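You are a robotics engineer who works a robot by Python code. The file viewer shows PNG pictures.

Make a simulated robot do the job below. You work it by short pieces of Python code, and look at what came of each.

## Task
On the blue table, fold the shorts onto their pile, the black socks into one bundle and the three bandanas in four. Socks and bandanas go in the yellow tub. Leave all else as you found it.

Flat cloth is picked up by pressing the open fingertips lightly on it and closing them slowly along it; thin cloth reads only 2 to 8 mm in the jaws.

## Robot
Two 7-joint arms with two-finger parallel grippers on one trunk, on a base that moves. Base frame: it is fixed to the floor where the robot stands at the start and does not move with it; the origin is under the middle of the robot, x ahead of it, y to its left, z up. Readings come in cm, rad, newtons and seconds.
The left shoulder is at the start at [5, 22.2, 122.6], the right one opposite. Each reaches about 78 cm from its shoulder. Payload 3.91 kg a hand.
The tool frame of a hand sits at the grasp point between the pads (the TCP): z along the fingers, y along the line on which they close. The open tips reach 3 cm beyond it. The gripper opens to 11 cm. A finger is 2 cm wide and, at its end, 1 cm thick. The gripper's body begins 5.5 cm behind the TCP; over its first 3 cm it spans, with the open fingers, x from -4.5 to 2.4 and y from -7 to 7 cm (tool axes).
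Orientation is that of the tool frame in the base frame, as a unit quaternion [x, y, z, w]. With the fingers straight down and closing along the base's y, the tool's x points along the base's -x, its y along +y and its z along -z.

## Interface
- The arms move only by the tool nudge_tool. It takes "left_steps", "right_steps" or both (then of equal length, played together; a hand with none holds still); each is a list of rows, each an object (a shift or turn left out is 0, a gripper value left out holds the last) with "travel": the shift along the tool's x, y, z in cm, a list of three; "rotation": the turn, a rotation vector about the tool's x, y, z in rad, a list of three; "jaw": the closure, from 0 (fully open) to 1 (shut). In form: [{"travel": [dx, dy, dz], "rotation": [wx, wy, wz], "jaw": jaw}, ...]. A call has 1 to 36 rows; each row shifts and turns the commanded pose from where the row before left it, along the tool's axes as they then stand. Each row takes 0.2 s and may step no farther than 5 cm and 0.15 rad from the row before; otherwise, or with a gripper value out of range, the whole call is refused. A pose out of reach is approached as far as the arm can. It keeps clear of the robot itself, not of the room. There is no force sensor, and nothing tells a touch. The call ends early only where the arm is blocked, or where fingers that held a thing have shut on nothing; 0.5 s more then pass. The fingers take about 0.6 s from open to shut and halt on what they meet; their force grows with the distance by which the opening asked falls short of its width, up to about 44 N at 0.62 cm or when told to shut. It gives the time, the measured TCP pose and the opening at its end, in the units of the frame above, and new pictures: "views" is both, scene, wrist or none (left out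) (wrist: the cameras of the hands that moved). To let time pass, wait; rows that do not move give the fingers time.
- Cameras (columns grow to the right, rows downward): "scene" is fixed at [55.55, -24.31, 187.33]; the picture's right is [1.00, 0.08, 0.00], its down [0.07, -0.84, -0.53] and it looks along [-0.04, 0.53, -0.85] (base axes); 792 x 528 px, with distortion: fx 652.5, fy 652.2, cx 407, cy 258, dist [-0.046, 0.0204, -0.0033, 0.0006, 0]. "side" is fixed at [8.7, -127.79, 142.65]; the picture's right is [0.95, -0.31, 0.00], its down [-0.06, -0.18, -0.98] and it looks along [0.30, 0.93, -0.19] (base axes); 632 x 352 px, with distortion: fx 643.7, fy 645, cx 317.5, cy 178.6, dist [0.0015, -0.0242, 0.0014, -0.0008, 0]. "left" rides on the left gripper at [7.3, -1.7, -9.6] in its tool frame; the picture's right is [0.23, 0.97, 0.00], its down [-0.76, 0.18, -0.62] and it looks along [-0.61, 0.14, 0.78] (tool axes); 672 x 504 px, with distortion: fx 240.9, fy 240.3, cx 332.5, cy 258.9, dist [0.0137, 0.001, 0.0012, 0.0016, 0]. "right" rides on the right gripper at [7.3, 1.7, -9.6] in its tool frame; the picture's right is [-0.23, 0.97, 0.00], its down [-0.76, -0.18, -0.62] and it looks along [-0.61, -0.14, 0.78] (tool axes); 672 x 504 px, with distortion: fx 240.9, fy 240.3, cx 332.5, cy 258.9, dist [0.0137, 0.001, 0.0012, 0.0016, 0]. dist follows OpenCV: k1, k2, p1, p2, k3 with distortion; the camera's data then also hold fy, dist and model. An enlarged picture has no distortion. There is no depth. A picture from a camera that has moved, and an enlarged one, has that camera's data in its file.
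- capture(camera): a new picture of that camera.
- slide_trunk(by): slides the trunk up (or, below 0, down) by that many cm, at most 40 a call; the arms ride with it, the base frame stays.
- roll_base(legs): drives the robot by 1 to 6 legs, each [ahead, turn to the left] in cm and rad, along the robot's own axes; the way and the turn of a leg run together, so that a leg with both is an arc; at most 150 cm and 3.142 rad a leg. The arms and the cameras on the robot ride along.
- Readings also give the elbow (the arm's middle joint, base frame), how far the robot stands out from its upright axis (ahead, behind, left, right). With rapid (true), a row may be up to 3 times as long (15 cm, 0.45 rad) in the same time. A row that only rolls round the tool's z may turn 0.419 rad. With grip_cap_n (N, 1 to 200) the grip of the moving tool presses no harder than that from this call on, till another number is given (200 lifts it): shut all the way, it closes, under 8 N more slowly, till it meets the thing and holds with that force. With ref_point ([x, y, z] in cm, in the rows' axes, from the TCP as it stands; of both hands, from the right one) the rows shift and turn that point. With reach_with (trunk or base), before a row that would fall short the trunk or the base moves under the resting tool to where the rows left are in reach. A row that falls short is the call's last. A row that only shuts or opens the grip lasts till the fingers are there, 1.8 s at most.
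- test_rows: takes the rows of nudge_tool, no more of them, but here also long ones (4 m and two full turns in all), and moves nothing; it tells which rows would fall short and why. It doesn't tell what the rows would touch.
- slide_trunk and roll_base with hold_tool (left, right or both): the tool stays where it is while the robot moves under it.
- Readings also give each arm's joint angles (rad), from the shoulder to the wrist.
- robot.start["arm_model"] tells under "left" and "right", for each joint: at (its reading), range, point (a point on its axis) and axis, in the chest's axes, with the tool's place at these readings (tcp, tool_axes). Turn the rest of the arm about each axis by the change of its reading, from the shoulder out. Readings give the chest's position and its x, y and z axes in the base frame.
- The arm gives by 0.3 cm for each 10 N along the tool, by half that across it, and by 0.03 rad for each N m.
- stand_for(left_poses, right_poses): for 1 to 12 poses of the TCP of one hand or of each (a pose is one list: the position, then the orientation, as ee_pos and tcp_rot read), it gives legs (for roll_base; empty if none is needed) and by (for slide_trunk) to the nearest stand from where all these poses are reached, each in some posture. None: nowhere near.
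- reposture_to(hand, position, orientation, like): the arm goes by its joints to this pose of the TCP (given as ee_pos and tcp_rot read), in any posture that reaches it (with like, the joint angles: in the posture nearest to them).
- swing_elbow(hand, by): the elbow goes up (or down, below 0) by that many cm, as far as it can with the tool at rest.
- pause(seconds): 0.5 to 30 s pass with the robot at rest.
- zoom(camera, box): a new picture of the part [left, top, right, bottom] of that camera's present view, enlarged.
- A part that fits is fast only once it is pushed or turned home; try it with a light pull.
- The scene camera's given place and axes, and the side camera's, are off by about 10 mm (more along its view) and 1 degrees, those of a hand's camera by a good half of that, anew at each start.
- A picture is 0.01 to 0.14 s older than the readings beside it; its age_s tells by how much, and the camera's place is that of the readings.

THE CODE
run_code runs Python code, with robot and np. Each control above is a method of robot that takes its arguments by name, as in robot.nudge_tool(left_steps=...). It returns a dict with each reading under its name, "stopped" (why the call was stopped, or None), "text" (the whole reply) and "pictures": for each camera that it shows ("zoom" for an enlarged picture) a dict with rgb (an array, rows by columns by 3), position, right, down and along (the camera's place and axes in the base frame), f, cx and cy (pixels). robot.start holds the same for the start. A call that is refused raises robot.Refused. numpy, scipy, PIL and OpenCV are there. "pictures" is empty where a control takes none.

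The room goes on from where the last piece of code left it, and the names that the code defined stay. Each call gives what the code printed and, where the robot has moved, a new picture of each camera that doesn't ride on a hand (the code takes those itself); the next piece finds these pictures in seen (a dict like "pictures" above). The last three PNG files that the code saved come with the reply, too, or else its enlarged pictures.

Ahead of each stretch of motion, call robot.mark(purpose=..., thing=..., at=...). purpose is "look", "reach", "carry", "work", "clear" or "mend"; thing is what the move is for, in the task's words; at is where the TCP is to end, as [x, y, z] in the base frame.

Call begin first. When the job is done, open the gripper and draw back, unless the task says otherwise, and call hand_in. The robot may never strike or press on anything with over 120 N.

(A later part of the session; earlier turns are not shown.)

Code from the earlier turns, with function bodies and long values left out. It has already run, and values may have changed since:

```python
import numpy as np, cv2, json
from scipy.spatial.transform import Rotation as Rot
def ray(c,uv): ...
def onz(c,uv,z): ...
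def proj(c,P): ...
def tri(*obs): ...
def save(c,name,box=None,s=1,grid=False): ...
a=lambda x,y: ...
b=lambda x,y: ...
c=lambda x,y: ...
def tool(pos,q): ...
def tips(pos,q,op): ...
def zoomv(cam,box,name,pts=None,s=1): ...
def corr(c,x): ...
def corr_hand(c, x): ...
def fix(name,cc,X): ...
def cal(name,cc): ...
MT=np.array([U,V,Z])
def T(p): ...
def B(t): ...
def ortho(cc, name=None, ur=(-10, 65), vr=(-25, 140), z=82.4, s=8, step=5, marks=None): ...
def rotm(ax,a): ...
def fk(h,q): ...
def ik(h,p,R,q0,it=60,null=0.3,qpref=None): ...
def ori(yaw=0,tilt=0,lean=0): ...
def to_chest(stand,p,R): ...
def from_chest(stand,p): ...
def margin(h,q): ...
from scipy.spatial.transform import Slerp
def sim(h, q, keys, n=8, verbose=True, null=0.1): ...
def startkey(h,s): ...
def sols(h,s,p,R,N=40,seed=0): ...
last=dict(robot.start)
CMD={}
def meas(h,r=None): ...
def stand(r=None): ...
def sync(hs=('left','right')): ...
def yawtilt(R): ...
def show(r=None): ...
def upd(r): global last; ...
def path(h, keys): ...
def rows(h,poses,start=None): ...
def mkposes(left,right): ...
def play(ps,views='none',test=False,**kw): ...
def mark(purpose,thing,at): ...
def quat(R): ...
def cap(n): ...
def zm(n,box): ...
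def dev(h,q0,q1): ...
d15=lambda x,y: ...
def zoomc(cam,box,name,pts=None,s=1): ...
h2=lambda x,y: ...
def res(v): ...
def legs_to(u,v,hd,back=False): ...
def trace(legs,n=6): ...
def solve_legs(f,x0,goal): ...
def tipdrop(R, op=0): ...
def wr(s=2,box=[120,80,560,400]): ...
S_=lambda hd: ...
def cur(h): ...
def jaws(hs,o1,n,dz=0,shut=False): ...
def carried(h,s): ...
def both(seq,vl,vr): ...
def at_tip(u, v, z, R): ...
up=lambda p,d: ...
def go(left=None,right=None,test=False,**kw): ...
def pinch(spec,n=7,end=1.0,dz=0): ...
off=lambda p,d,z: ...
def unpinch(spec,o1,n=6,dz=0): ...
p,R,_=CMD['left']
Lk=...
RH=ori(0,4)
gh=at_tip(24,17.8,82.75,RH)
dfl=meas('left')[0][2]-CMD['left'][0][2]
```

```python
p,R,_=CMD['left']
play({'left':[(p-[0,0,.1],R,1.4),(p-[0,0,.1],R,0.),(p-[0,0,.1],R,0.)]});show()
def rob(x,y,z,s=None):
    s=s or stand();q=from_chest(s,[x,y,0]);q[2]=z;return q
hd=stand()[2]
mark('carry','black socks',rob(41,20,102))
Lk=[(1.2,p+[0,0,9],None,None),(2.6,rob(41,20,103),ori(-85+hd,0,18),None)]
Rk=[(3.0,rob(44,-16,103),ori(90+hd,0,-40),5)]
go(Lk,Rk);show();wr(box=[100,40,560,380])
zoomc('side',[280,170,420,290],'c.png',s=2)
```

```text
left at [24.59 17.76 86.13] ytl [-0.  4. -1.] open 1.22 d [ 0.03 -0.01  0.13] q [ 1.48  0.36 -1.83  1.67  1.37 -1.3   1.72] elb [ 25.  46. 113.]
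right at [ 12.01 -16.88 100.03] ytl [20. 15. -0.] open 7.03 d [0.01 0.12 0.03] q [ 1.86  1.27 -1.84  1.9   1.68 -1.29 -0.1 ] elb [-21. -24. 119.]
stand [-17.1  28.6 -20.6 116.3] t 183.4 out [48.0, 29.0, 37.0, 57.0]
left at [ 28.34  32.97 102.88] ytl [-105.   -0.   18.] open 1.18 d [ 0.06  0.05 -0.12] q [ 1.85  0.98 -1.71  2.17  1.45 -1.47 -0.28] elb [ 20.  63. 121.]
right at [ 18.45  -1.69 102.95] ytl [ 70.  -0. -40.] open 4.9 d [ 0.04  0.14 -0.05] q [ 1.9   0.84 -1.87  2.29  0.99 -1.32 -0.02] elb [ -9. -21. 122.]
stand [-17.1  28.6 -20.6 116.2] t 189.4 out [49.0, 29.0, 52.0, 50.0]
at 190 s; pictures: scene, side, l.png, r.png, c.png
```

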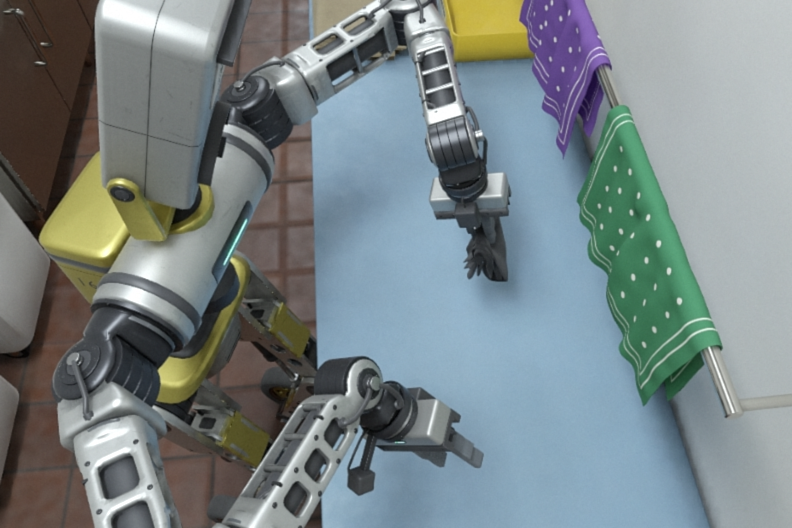

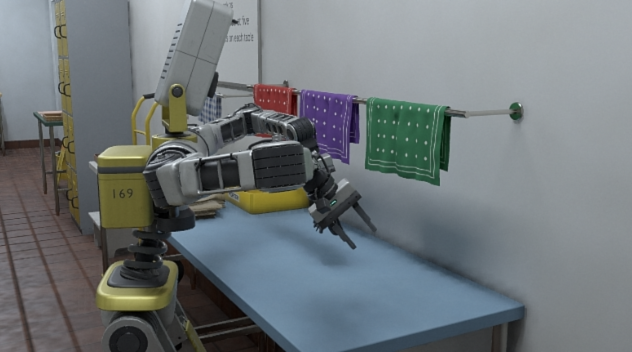

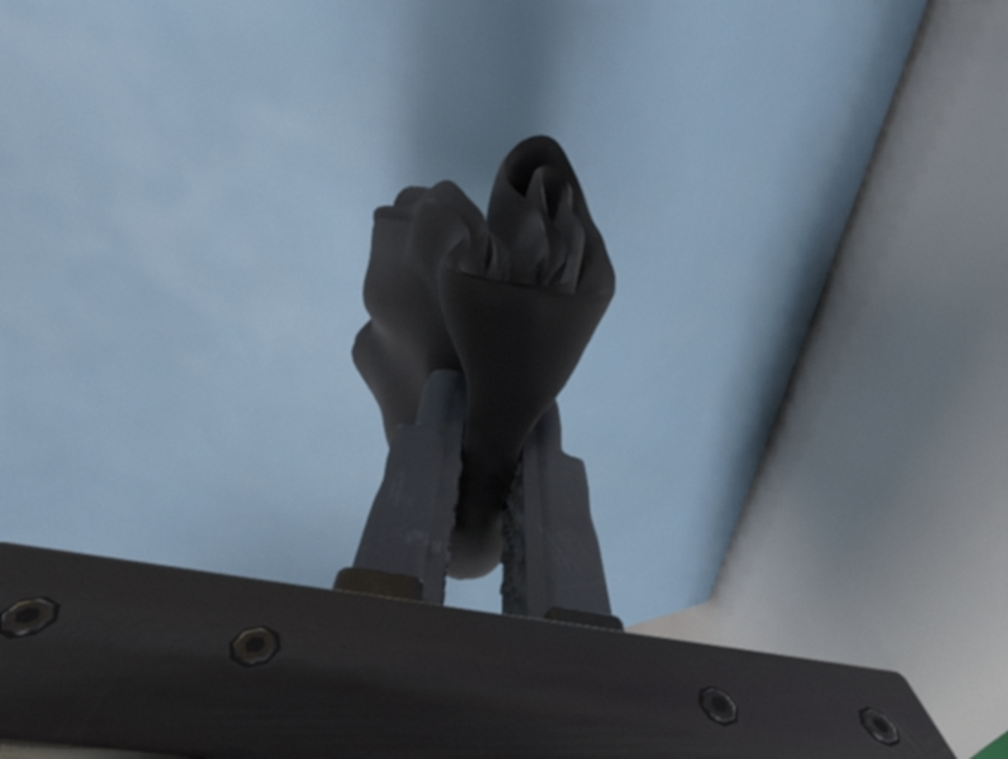

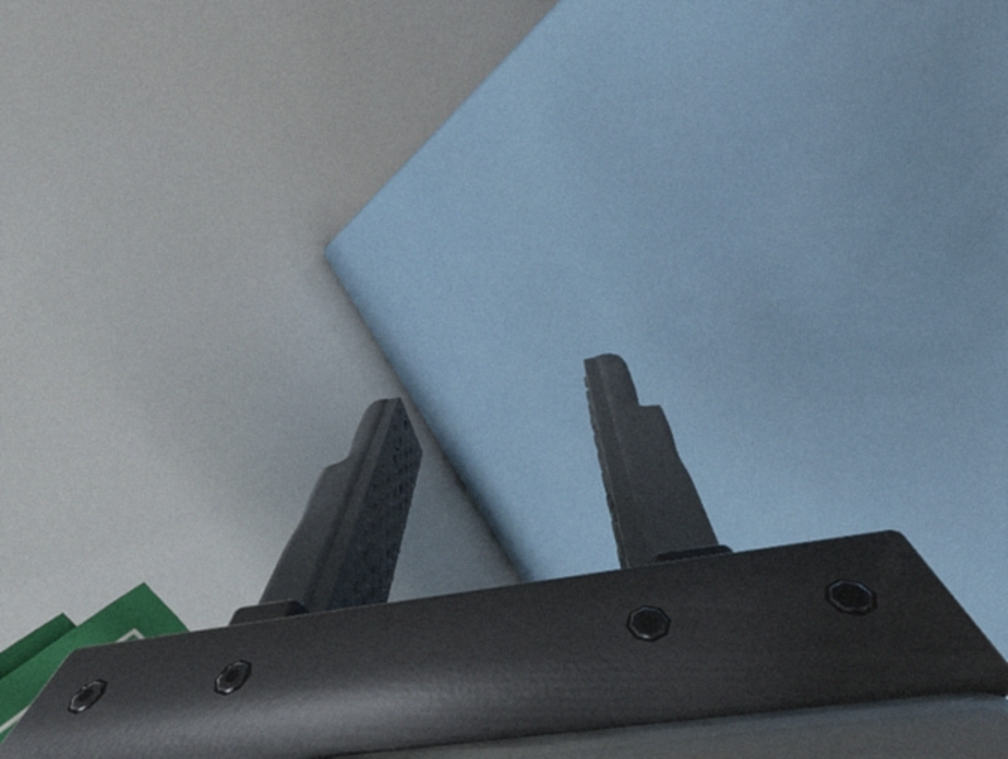

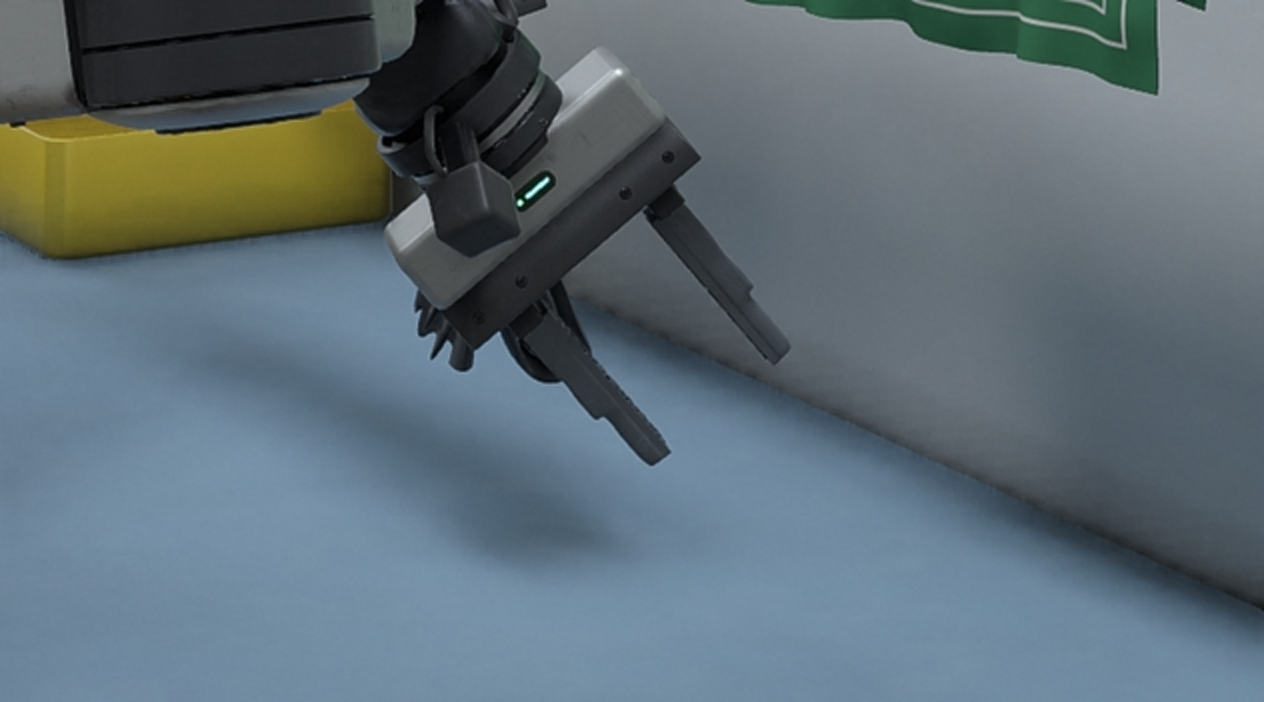

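```python
def HO(h,psi,lean,tilt=0):
    # jaws closing along the direction psi, camera outward; lean: fingers toward psi; tilt: fingers toward the other hand
    sg=1 if h=='left' else -1
    return ori(psi-90*sg,tilt,sg*lean)
def ab(psi): r=np.radians(psi);return np.array([np.cos(r),np.sin(r),0]),np.array([-np.sin(r),np.cos(r),0])
def cycle(h,st,hs,vg,C,psi,sec=1):
    sg=1 if h=='left' else -1;a_,b_=ab(psi);C=np.array([*C,0.]);F=C-8.7*a_+sg*15.3*b_
    S=lambda hd:(st[0],st[1],hd,st[2]);h0,h1,h2,h3=hs;z=lambda p,zz:np.array([p[0],p[1],zz])
    p2=psi+90*sec;a2,b2=ab(p2)
    K=[(S(h0),(30,vg+sg*15,102),HO(h,0,90)),(S(h0),(41,vg+sg*15,110),HO(h,0,135)),(S(h0),(30,vg+sg*15,116),HO(h,0,80)),
       (S(h1),z(F-3*a_,119),HO(h,psi,25)),(S(h1),z(F+19*a_,100),HO(h,psi,25)),(S(h1),z(F+.5*a_,86),HO(h,psi,42)),(S(h1),z(F-2*a_+sg*2*b_,90),HO(h,psi,30)),
       (S(h2),z(C+sg*6.3*b2,92),HO(h,p2,0,12)),(S(h2),z(C+sg*6.3*b2,85),HO(h,p2,0,12)),(S(h2),z(C+sg*6.3*b2,109),HO(h,p2,20,12)),
       (S(h3),(35,107+sg*6.3,110),HO(h,0,45,12)),(S(h3),(53,107+sg*6.3,101),HO(h,0,55,12)),(S(h3),(38.5,107+sg*6.3,86),HO(h,0,10,12))]
    return K
def evalc(h,K,q0,verbose=False):
    q,e1,e2,ps=ik(h,*to_chest(*K[0]),q0,null=.05);out=[]
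    for k0,k1 in zip(K[:-1],K[1:]):
        sl=Slerp([0,1],Rot.from_matrix([k0[2],k1[2]]));mm=9;ee=0;cl=99
        for t in(.25,.5,.75,1):
            s=np.array(k0[0])*(1-t)+np.array(k1[0])*t;p=np.array(k0[1])*(1-t)+np.array(k1[1])*t
            q,e1,e2,ps=ik(h,*to_chest(s,p,sl(t).as_matrix()),q,it=22,null=.08);mm=min(mm,margin(h,q).min());ee=max(ee,e1+30*e2);cl=min(cl,np.hypot(ps[5][0],max(0,abs(ps[5][1])-10)))
        out.append((mm,ee,cl,np.linalg.norm(ps[5]-ps[1])))
        if verbose: print(h[0],np.round(k1[1],0),q,'m %.2f e %.1f cl %.0f ext %.0f'%out[-1],'elb',from_chest(s,ps[3]).round(0),'wr',from_chest(s,ps[5]).round(0))
    return np.array(out)
qq={h:np.array(last[h+'_joint angles']) for h in CMD}
for h in CMD: evalc(h,cycle(h,(-17,90,116),(0,-15,-15,15),96.5,(28,69),-38),qq[h],True)
```

```text
l [ 41. 112. 110.] [ 1.25  0.75 -1.77  1.58 -1.23 -1.45  0.75] m 0.33 e 0.0 cl 33 ext 44 elb [ 10. 131. 108.] wr [ 28. 112.  97.]
l [ 30. 112. 116.] [ 1.65  1.16 -1.5   2.45  0.32 -1.32 -0.11] m 0.06 e 0.0 cl 31 ext 24 elb [  2. 139. 117.] wr [ 11. 112. 119.]
l [ 28.  88. 119.] [ 1.99  0.65 -1.38  1.84  1.69 -1.6  -0.74] m 0.10 e 0.0 cl 30 ext 39 elb [ 20. 120. 126.] wr [ 22.  93. 136.]
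l [ 46.  75. 100.] [ 1.6   0.1  -1.57  0.86  1.43 -1.18 -1.18] m 0.50 e 0.0 cl 42 ext 55 elb [ 23. 103. 117.] wr [ 39.  80. 117.]
l [31. 86. 86.] [ 1.27  0.71 -1.79  1.98  0.46 -0.96 -0.29] m 0.54 e 0.0 cl 36 ext 36 elb [ 20. 122. 109.] wr [ 21.  94. 100.]
l [30. 89. 90.] [ 1.42  0.78 -1.73  2.04  0.9  -1.08 -0.53] m 0.48 e 0.0 cl 36 ext 34 elb [ 20. 123. 112.] wr [ 23.  95. 106.]
l [23. 73. 92.] [ 1.29  0.11 -1.42  1.58  1.11 -1.57  1.02] m 0.43 e 0.0 cl 37 ext 44 elb [ 22. 104. 108.] wr [ 20.  75. 111.]
l [23. 73. 85.] [ 1.21  0.11 -1.56  1.51  1.04 -1.41  1.02] m 0.48 e 0.0 cl 39 ext 45 elb [ 21. 104. 106.] wr [ 20.  75. 104.]
l [ 23.  73. 109.] [ 1.81 -0.08 -1.48  1.43  1.44 -1.88  1.01] m 0.13 e 0.0 cl 37 ext 47 elb [ 20.  99. 123.] wr [ 16.  70. 126.]
l [ 35. 113. 110.] [ 1.75  0.71 -1.58  1.75  1.3  -0.96 -0.75] m 0.25 e 0.0 cl 35 ext 41 elb [  0. 136. 120.] wr [ 22. 117. 123.]
l [ 53. 113. 101.] [ 1.47  0.18 -1.51  0.74  1.41 -0.55 -1.35] m 0.58 e 0.0 cl 49 ext 56 elb [ 10. 124. 113.] wr [ 38. 117. 112.]
l [ 38. 113.  86.] [ 1.35  0.26 -1.57  0.88  1.58 -1.16 -1.26] m 0.65 e 0.0 cl 58 ext 55 elb [  8. 126. 110.] wr [ 35. 117. 104.]
r [ 41.  82. 110.] [ 1.43  0.35 -2.04  1.47 -0.94 -1.69  0.64] m 0.23 e 0.0 cl 31 ext 46 elb [ 16.  59. 111.] wr [28. 81. 97.]
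r [ 30.  82. 116.] [ 1.64  0.59 -1.5   2.31  0.28 -1.73 -0.02] m 0.20 e 0.0 cl 28 ext 27 elb [ 14.  53. 118.] wr [ 11.  81. 119.]
r [  9.  64. 119.] [ 2.09  0.81 -1.27  2.24  1.86 -1.98  0.27] m 0.02 e 0.0 cl 24 ext 29 elb [ -5.  43. 127.] wr [  3.  69. 136.]
r [ 27.  51. 100.] [ 1.66  0.9  -1.65  1.78  1.2  -1.43 -0.26] m 0.14 e 0.0 cl 31 ext 40 elb [ -4.  41. 118.] wr [ 20.  56. 117.]
r [12. 62. 86.] [ 1.25  0.79 -1.98  2.37  0.32 -1.72  0.57] m 0.14 e 0.0 cl 24 ext 26 elb [ -3.  43. 108.] wr [  2.  70. 100.]
r [ 9. 62. 90.] [ 1.34  0.94 -1.83  2.49  0.67 -1.67  0.47] m 0.02 e 2.0 cl 24 ext 22 elb [ -6.  40. 111.] wr [  2.  67. 106.]
r [33. 65. 92.] [ 1.51  0.26 -1.67  0.9   1.78 -1.55 -2.11] m 0.21 e 0.0 cl 32 ext 54 elb [  9.  54. 114.] wr [ 36.  63. 111.]
r [33. 65. 85.] [ 1.38  0.21 -1.67  0.79  1.71 -1.46 -2.18] m 0.48 e 0.0 cl 58 ext 56 elb [  9.  56. 110.] wr [ 36.  63. 104.]
r [ 33.  65. 109.] [ 1.69  0.46 -1.41  1.1   1.93 -1.61 -2.08] m 0.40 e 0.0 cl 56 ext 52 elb [  5.  49. 120.] wr [ 32.  58. 126.]
r [ 35. 101. 110.] [ 1.84  0.39 -1.64  1.79  1.02 -1.4   0.08] m 0.60 e 0.0 cl 39 ext 40 elb [ 22.  68. 123.] wr [ 22.  97. 123.]
r [ 53. 101. 101.] [ 1.57  0.25 -1.74  1.11  0.73 -0.9  -0.17] m 0.65 e 0.0 cl 43 ext 52 elb [ 23.  72. 116.] wr [ 38.  97. 112.]
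r [ 38. 101.  86.] [ 1.35  0.27 -1.6   1.17  1.32 -1.14 -0.38] m 0.67 e 0.0 cl 52 ext 51 elb [ 23.  71. 109.] wr [ 35.  97. 104.]
at 190 s; pictures: none, as the robot has not moved
```

```python
sT=(-17,91,3,116)
s=stand();t1=float(np.radians(90-s[2]))
lg=solve_legs(lambda x:[[x[0],t1],[x[1],0],[20,x[2]]],[-20,55,-1.5],np.array(sT[:3]));print(lg,trace(lg,3))
mark('carry','black socks',(45,124.5,103))
upd(robot.roll_base(legs=lg));sync();show();wr(box=[0,0,672,504])
```

```text
[[-17.6265582583636, 1.9305822965881128], [57.758103827478315, 0.0], [20.0, -1.5184364492350664]] [[-22.91  28.85  16.26]
 [-27.66  25.57  53.13]
 [-29.48  20.09  90.  ]
 [-29.48  39.34  90.  ]
 [-29.48  58.59  90.  ]
 [-29.48  77.85  90.  ]
 [-27.83  84.23  61.  ]
 [-23.29  89.02  32.  ]
 [-17.    91.     3.  ]]
left at [ 21.56 114.39 102.86] ytl [-81.  -0.  18.] open 1.18 d [0. 0. 0.] q [ 1.84  0.98 -1.71  2.18  1.45 -1.47 -0.28] elb [  1. 138. 121.]
right at [ 27.11  78.77 102.89] ytl [ 94.  -0. -40.] open 4.9 d [0. 0. 0.] q [ 1.9   0.84 -1.87  2.29  0.99 -1.32 -0.02] elb [ 10.  50. 122.]
stand [-18.1  91.1   3.7 116.2] t 218.0 out [49.0, 29.0, 52.0, 50.0]
at 219 s; pictures: scene, side, l.png, r.png
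```

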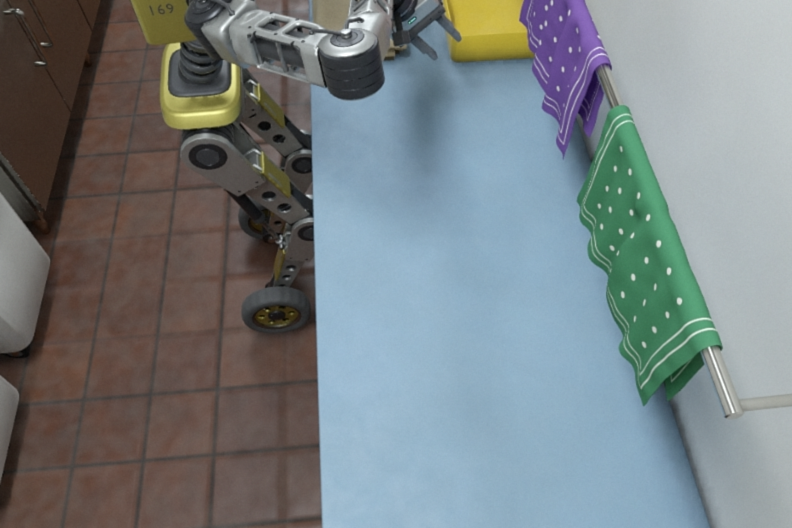

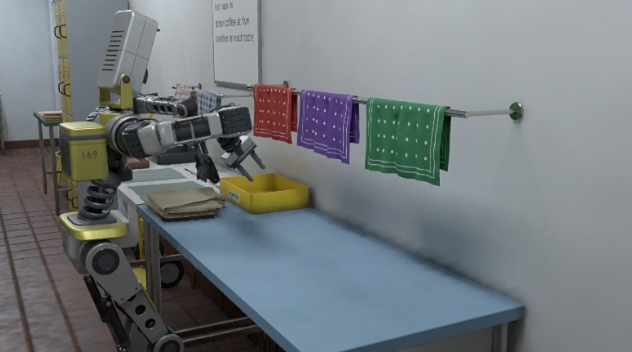

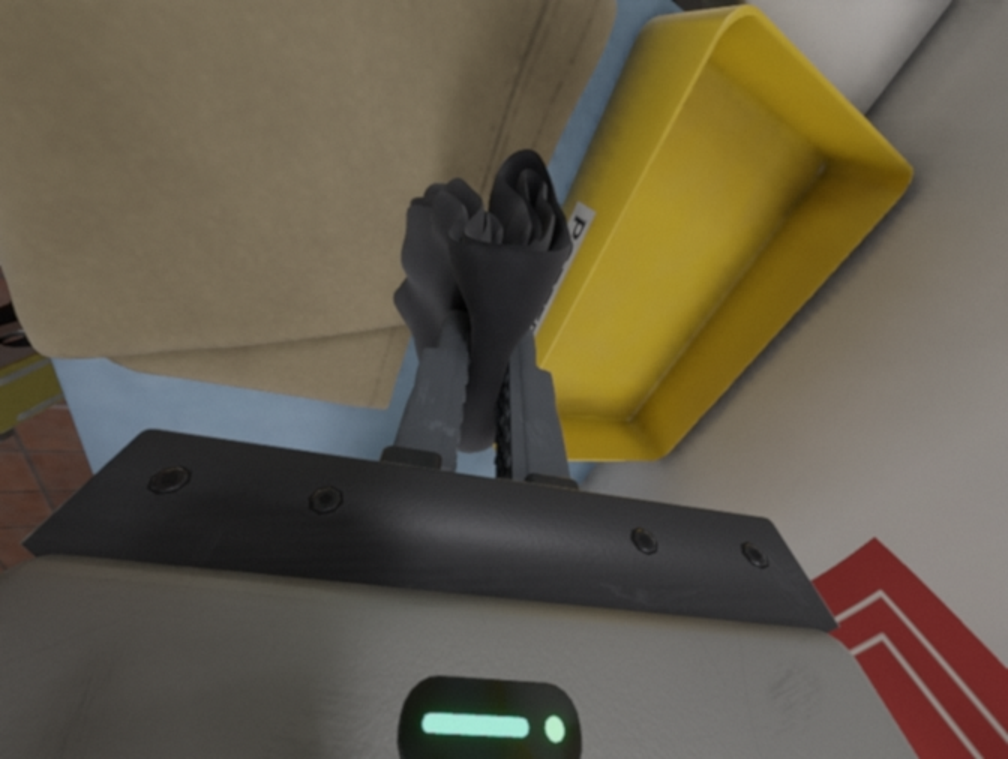

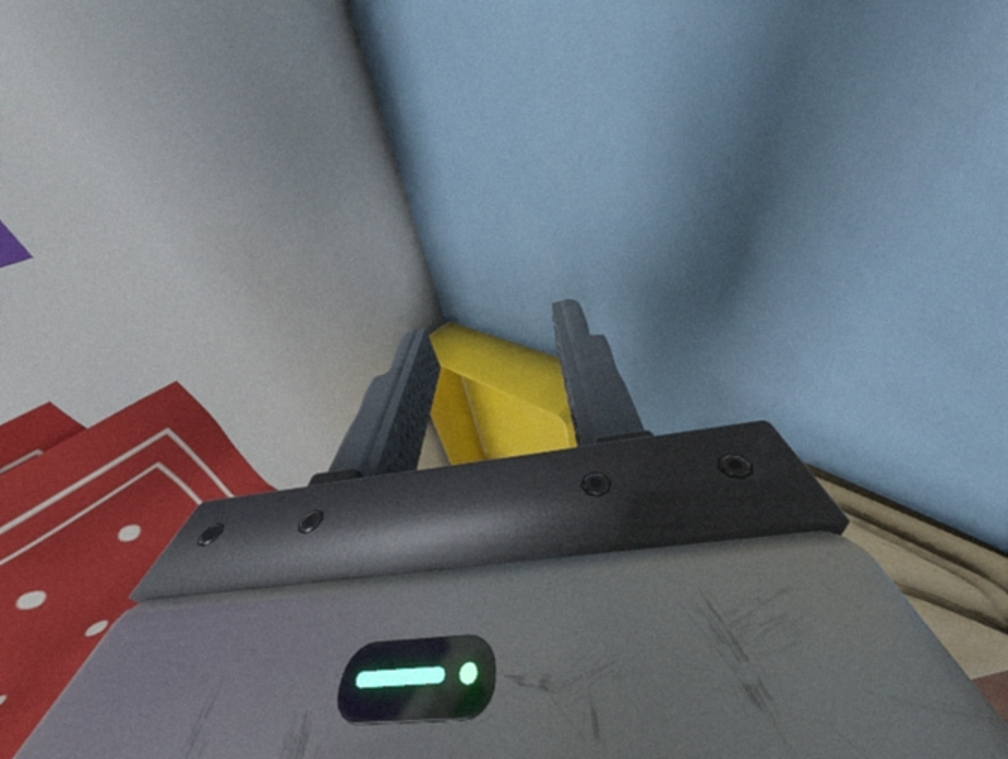

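```python
Lk=[(1.2,(32,122,104.5),HO('left',0,28),None),(1.6,(48,123.8,98.5),HO('left',0,42),None)]
mark('carry','black socks',(45,123.8,87.6))
go(Lk,None);show()
Lq=cap('left');save(Lq,'a.png',s=1.5)
ortho(Lq,'b.png',ur=(28,60),vr=(92,134),s=22,step=2,z=90.2)
zoomc('side',[190,130,330,225],'c.png',s=2)
```

```text
left at [ 47.95 123.74  98.41] ytl [-90.  -0.  42.] open 1.18 d [-0.05 -0.06 -0.09] q [ 1.57  0.7  -1.7   1.17  1.25 -0.8  -1.  ] elb [  8. 133. 116.]
right at [ 27.11  78.77 102.89] ytl [ 94.  -0. -40.] open 4.9 d [0. 0. 0.] q [ 1.9   0.84 -1.87  2.29  0.99 -1.32 -0.02] elb [ 10.  50. 122.]
stand [-18.1  91.1   3.7 116.2] t 222.1 out [71.0, 29.0, 46.0, 50.0]
at 223 s; pictures: scene, side, a.png, b.png, c.png
```

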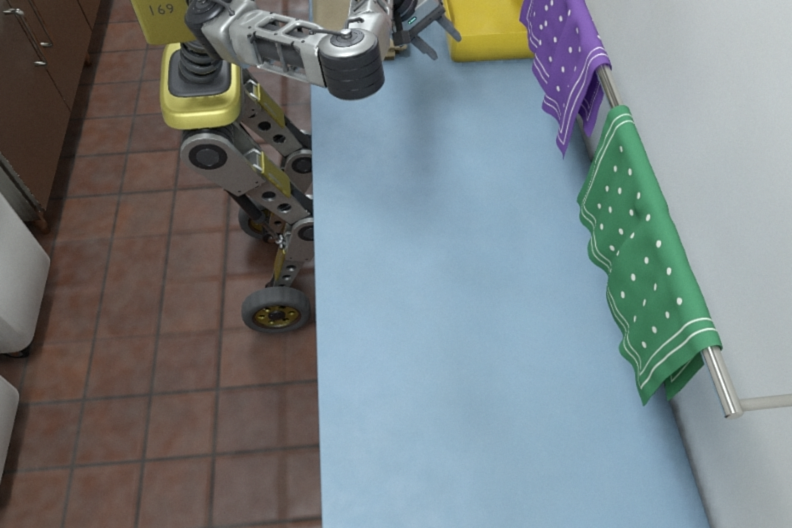

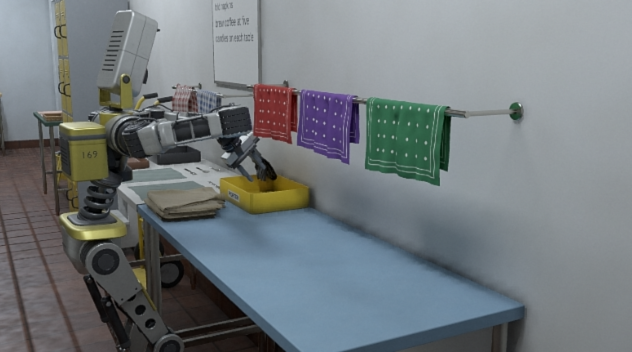

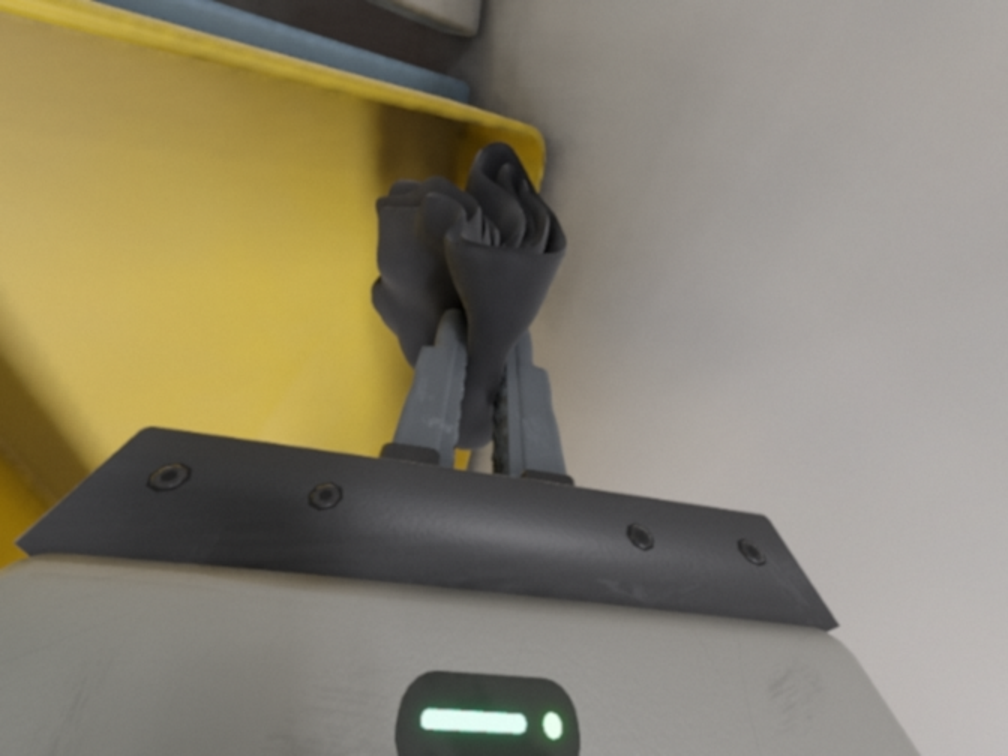

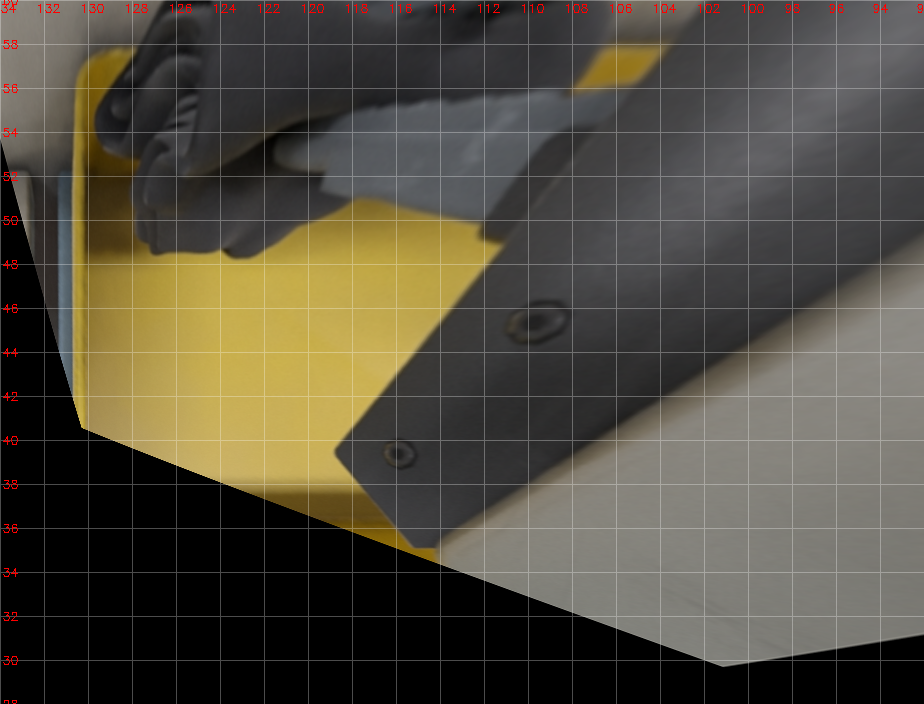

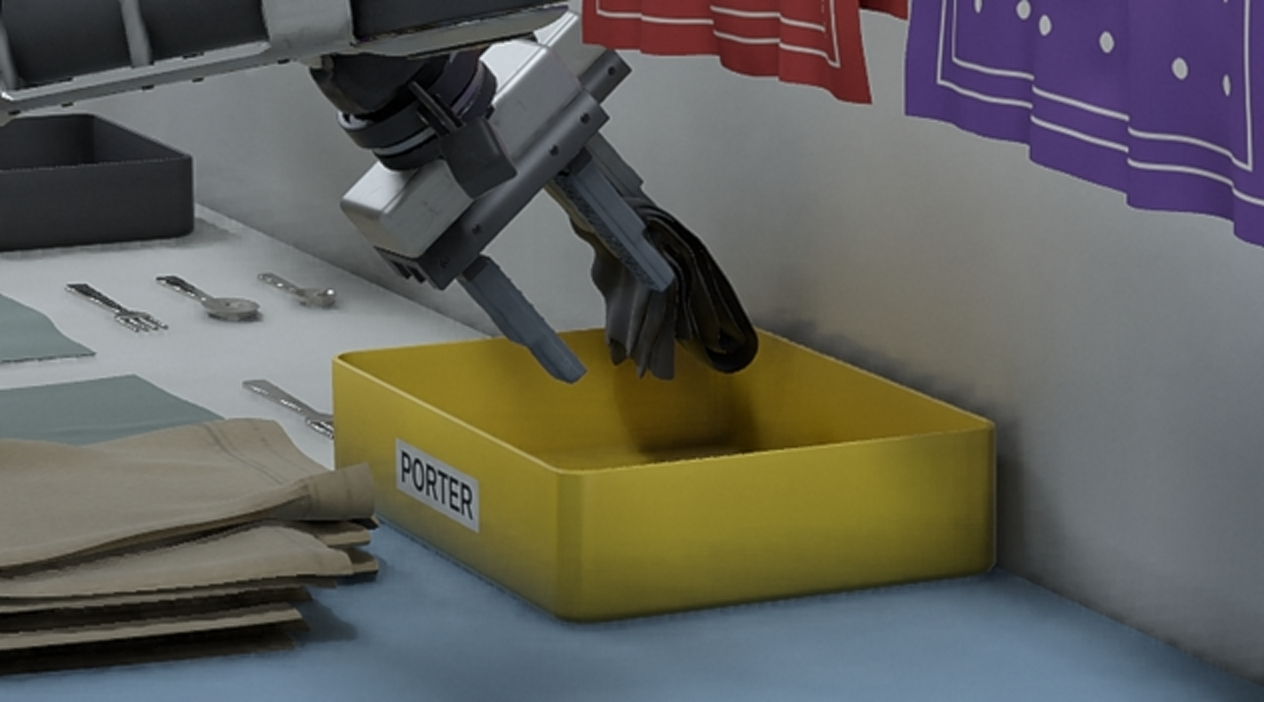

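```python
Lk=[(1.0,(49.5,123.8,92.6),HO('left',0,42),None),(0.8,(46.8,123.8,90.0),HO('left',0,38),None),(0.8,(44.6,123.8,87.4),HO('left',0,30),None)]
go(Lk,None);show()
Lq=cap('left');save(Lq,'a.png',s=1.5)
zoomc('side',[210,150,320,220],'c.png',s=2)
```

```text
left at [ 44.62 123.73  87.51] ytl [-90.  -0.  30.] open 1.18 d [ 0.02 -0.07  0.11] q [ 1.42  0.66 -1.74  1.09  1.32 -0.8  -1.06] elb [  9. 132. 112.]
right at [ 27.09  78.77 102.9 ] ytl [ 94.  -0. -40.] open 4.9 d [-0.02 -0.01  0.01] q [ 1.89  0.84 -1.87  2.29  0.98 -1.32 -0.02] elb [ 10.  50. 122.]
stand [-18.1  91.1   3.7 116.3] t 227.1 out [68.0, 29.0, 45.0, 50.0]
at 227 s; pictures: scene, side, a.png, c.png
```

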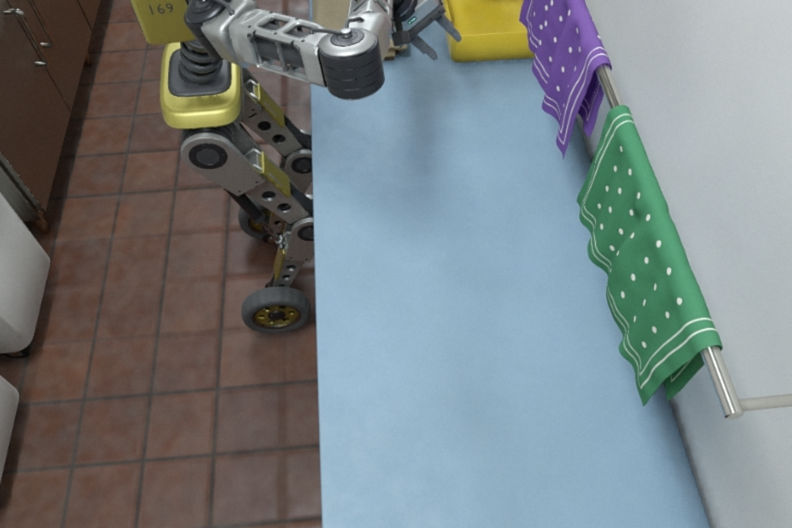

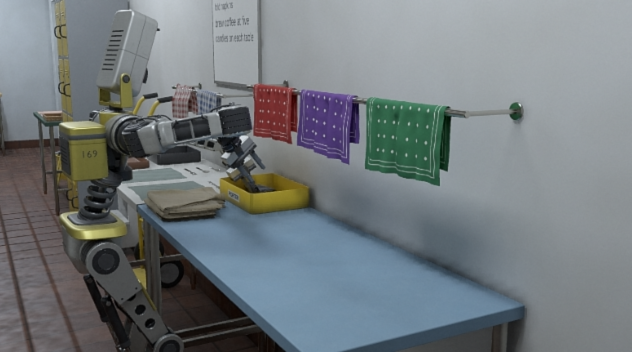

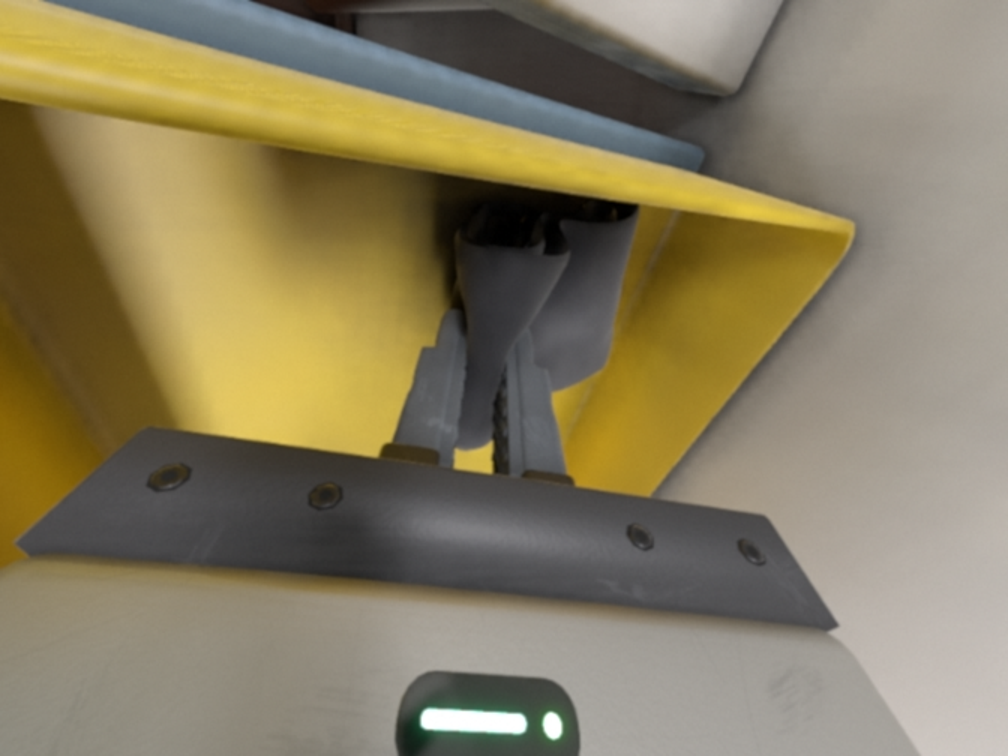

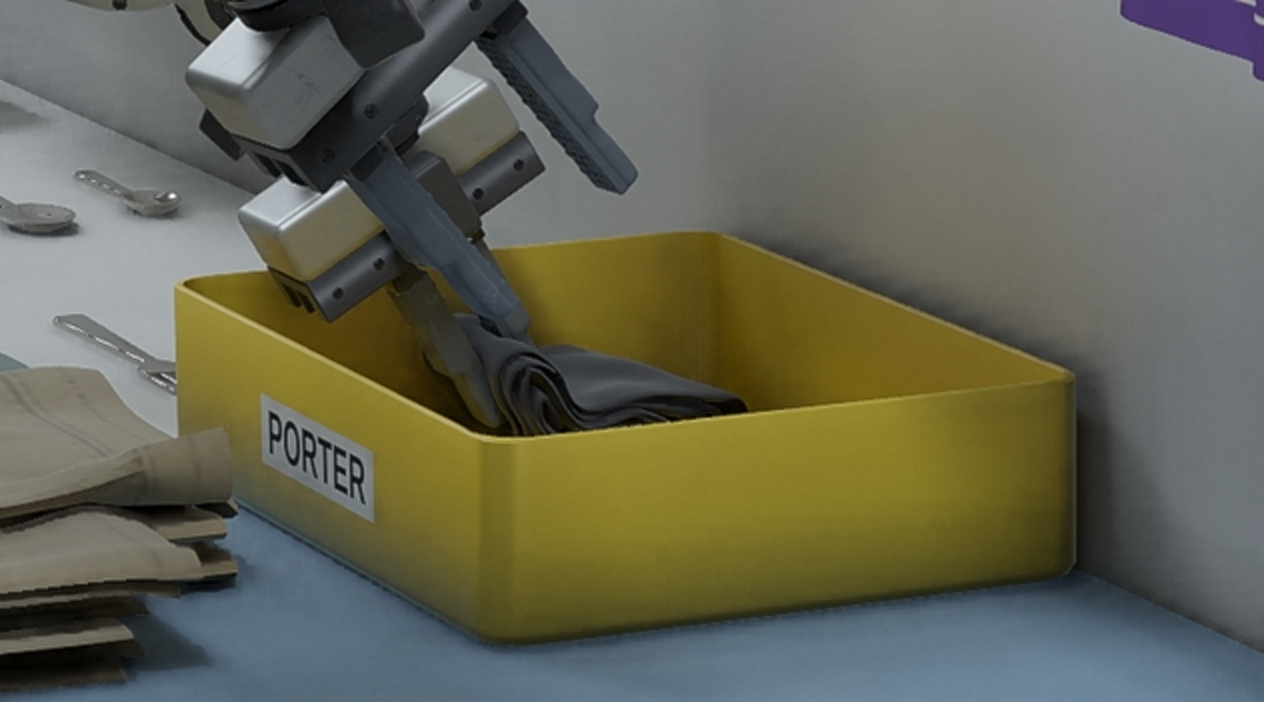

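```python
p,R,_=CMD['left']
Lk=[(0.6,p,None,5.2),(1.0,p+[-1.5,0,7],HO('left',0,30),5.2),(1.2,(35,120,100),HO('left',0,45),5.2)]
mark('clear','black socks',(35,120,100))
go(Lk,None);show()
Lq=cap('left');save(Lq,'a.png',s=1.5)
zoomc('side',[210,150,320,220],'c.png',s=2)
zoomc('side',[235,70,375,170],'b.png',s=2)
```

```text
left at [ 34.99 119.99 100.02] ytl [-90.   0.  45.] open 5.21 d [-0.01 -0.01  0.02] q [ 1.62  1.04 -1.72  1.92  0.89 -0.98 -0.51] elb [  0. 139. 117.]
right at [ 27.1   78.75 102.9 ] ytl [ 94.  -0. -40.] open 4.9 d [-0.01 -0.02  0.01] q [ 1.9   0.84 -1.87  2.29  0.99 -1.32 -0.02] elb [ 10.  50. 122.]
stand [-18.1  91.1   3.7 116.1] t 231.2 out [60.0, 29.0, 53.0, 50.0]
at 231 s; pictures: scene, side, a.png, c.png, b.png
```

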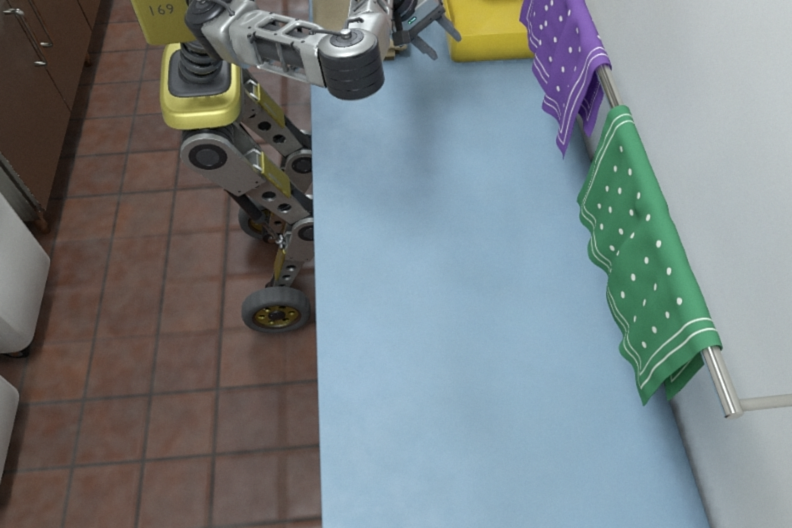

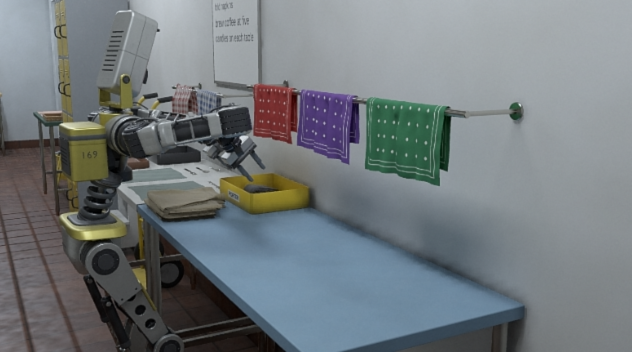

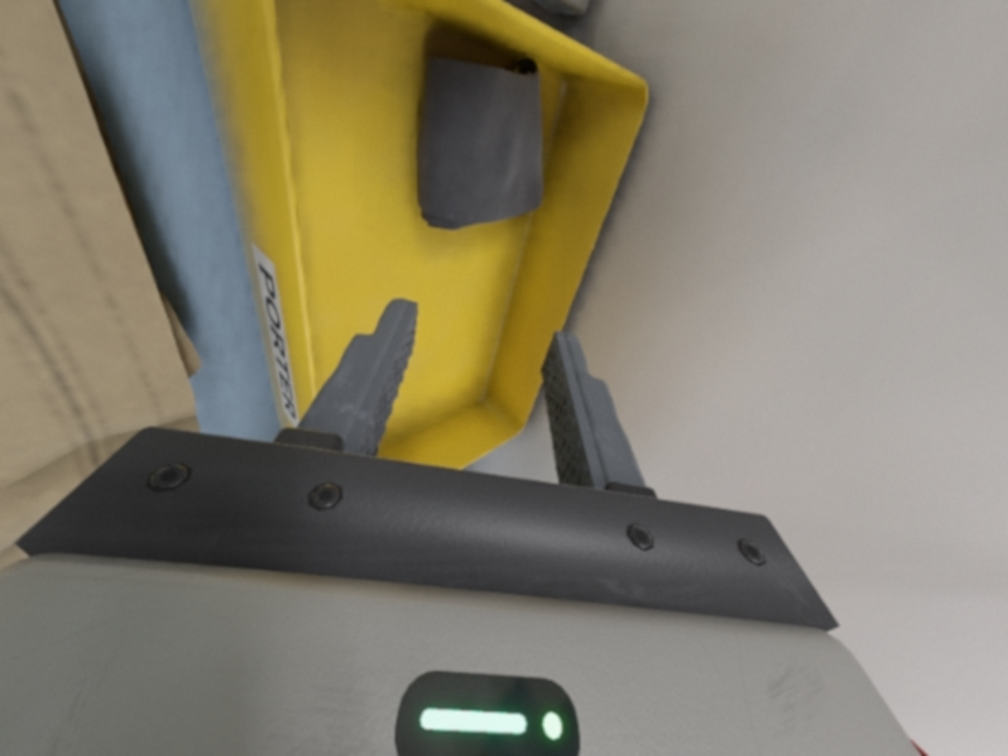

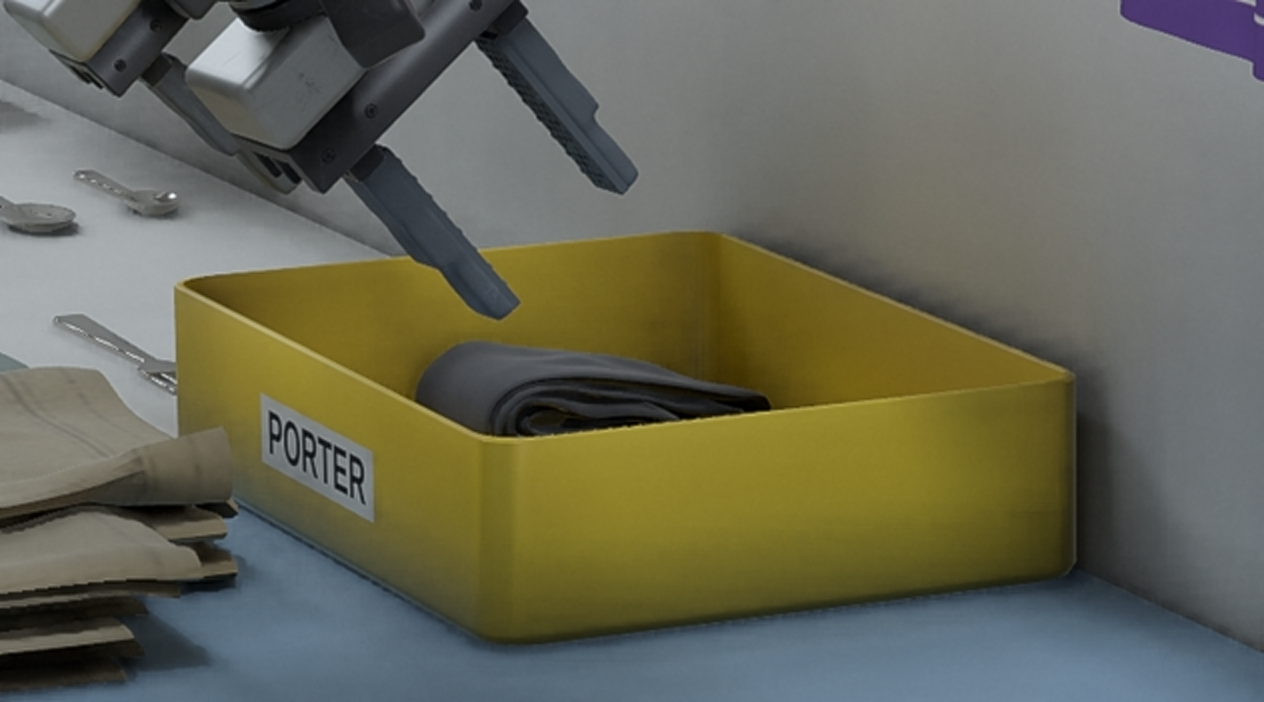

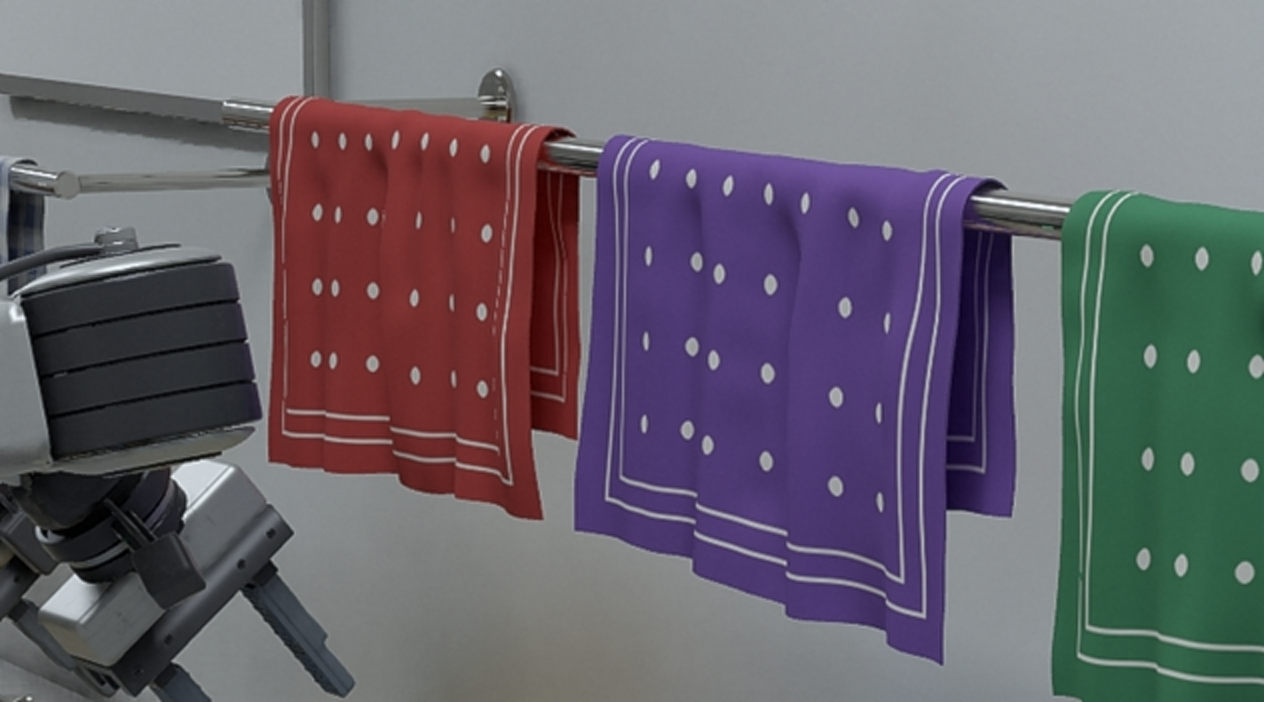

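```python
zs=zm('side',[235,70,375,170])
def side_u(zs,uv,u):
    o=T(zs['position']);d=MT@ray(zs,[uv])[0];return o+d*(u-o[0])/d[0]
for n,uv in{'redL':(269,461),'redR':(543,520),'redRback':(577,440),'purL':(575,529),'purR':(943,665)}.items(): print(n,[side_u(zs,h2(*uv),u).round(1) for u in(41,42,43,44)])
dd=np.array([.7071,0,.7071]);nn=np.array([-.7071,0,.7071])
def hemtcp(Hp,w,h=2.6): return np.array(Hp,float)+[0,0,h]-3*dd-w/2*nn
HL=np.array([41.8,110.8,110.3]);HR=np.array([42.2,81.8,110])
pl=hemtcp(HL,5.5)-[5,0,0];pr=hemtcp(HR,5.5)-[5,0,0];print(pl,pr)
Lk=[(1.4,(33,115,104.5),HO('left',0,90),5.5),(1.6,pl,HO('left',0,133),5.5)]
Rk=[(1.4,(32,80.5,105),HO('right',0,88),5.5),(1.6,pr,HO('right',0,133),5.5)]
for h,K in(('left',Lk),('right',Rk)): sim(h,last[h+'_joint angles'],[cur(h)]+[(stand(),k[1],k[2]) for k in K],null=.03)
go(Lk,Rk,test=True)
```

```text
redL [array([ 41. , 110.6, 109.1]), array([ 42. , 113. , 108.7]), array([ 43. , 115.3, 108.4]), array([ 44. , 117.7, 108. ])]
redR [array([ 41. ,  76.3, 110.3]), array([ 42. ,  78.4, 109.9]), array([ 43. ,  80.4, 109.6]), array([ 44. ,  82.4, 109.3])]
redRback [array([ 41. ,  72.6, 114.6]), array([ 42. ,  74.6, 114.3]), array([ 43. ,  76.6, 114. ]), array([ 44. ,  78.6, 113.7])]
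purL [array([ 41. ,  72.9, 110.3]), array([ 42. ,  74.9, 110. ]), array([ 43. ,  76.9, 109.6]), array([ 44. ,  78.9, 109.3])]
purR [array([ 41. ,  38.8, 109.1]), array([ 42. ,  40.4, 108.8]), array([ 43. ,  42.1, 108.4]), array([ 44. ,  43.7, 108.1])]
[ 36.62 110.8  108.83] [ 37.02  81.8  108.53]
l [ 33.  115.  104.5] q [ 1.24  1.05 -1.63  2.17 -0.44 -1.11  0.21] err 0.00 marg 0.33 elb [ -0. 139. 111.] wr [ 14. 115. 104.] ext 30.8
l [ 36.6 110.8 108.8] q [ 1.08  0.69 -1.58  1.66 -1.33 -1.36  0.63] err 0.00 marg 0.38 elb [  6. 132. 105.] wr [ 23. 111.  96.] ext 42.5
r [ 32.   80.5 105. ] q [ 1.63  0.67 -2.05  2.24 -0.18 -1.66  0.38] err 0.00 marg 0.17 elb [ 14.  54. 117.] wr [ 13.  80. 106.] ext 29.0
r [ 37.   81.8 108.5] q [ 1.4   0.5  -2.05  1.67 -0.99 -1.78  0.55] err 0.00 marg 0.23 elb [ 16.  58. 111.] wr [23. 82. 96.] ext 42.3
17 rows; every row is in reach
at 231 s; pictures: scene, side, 262_zoom.png
```

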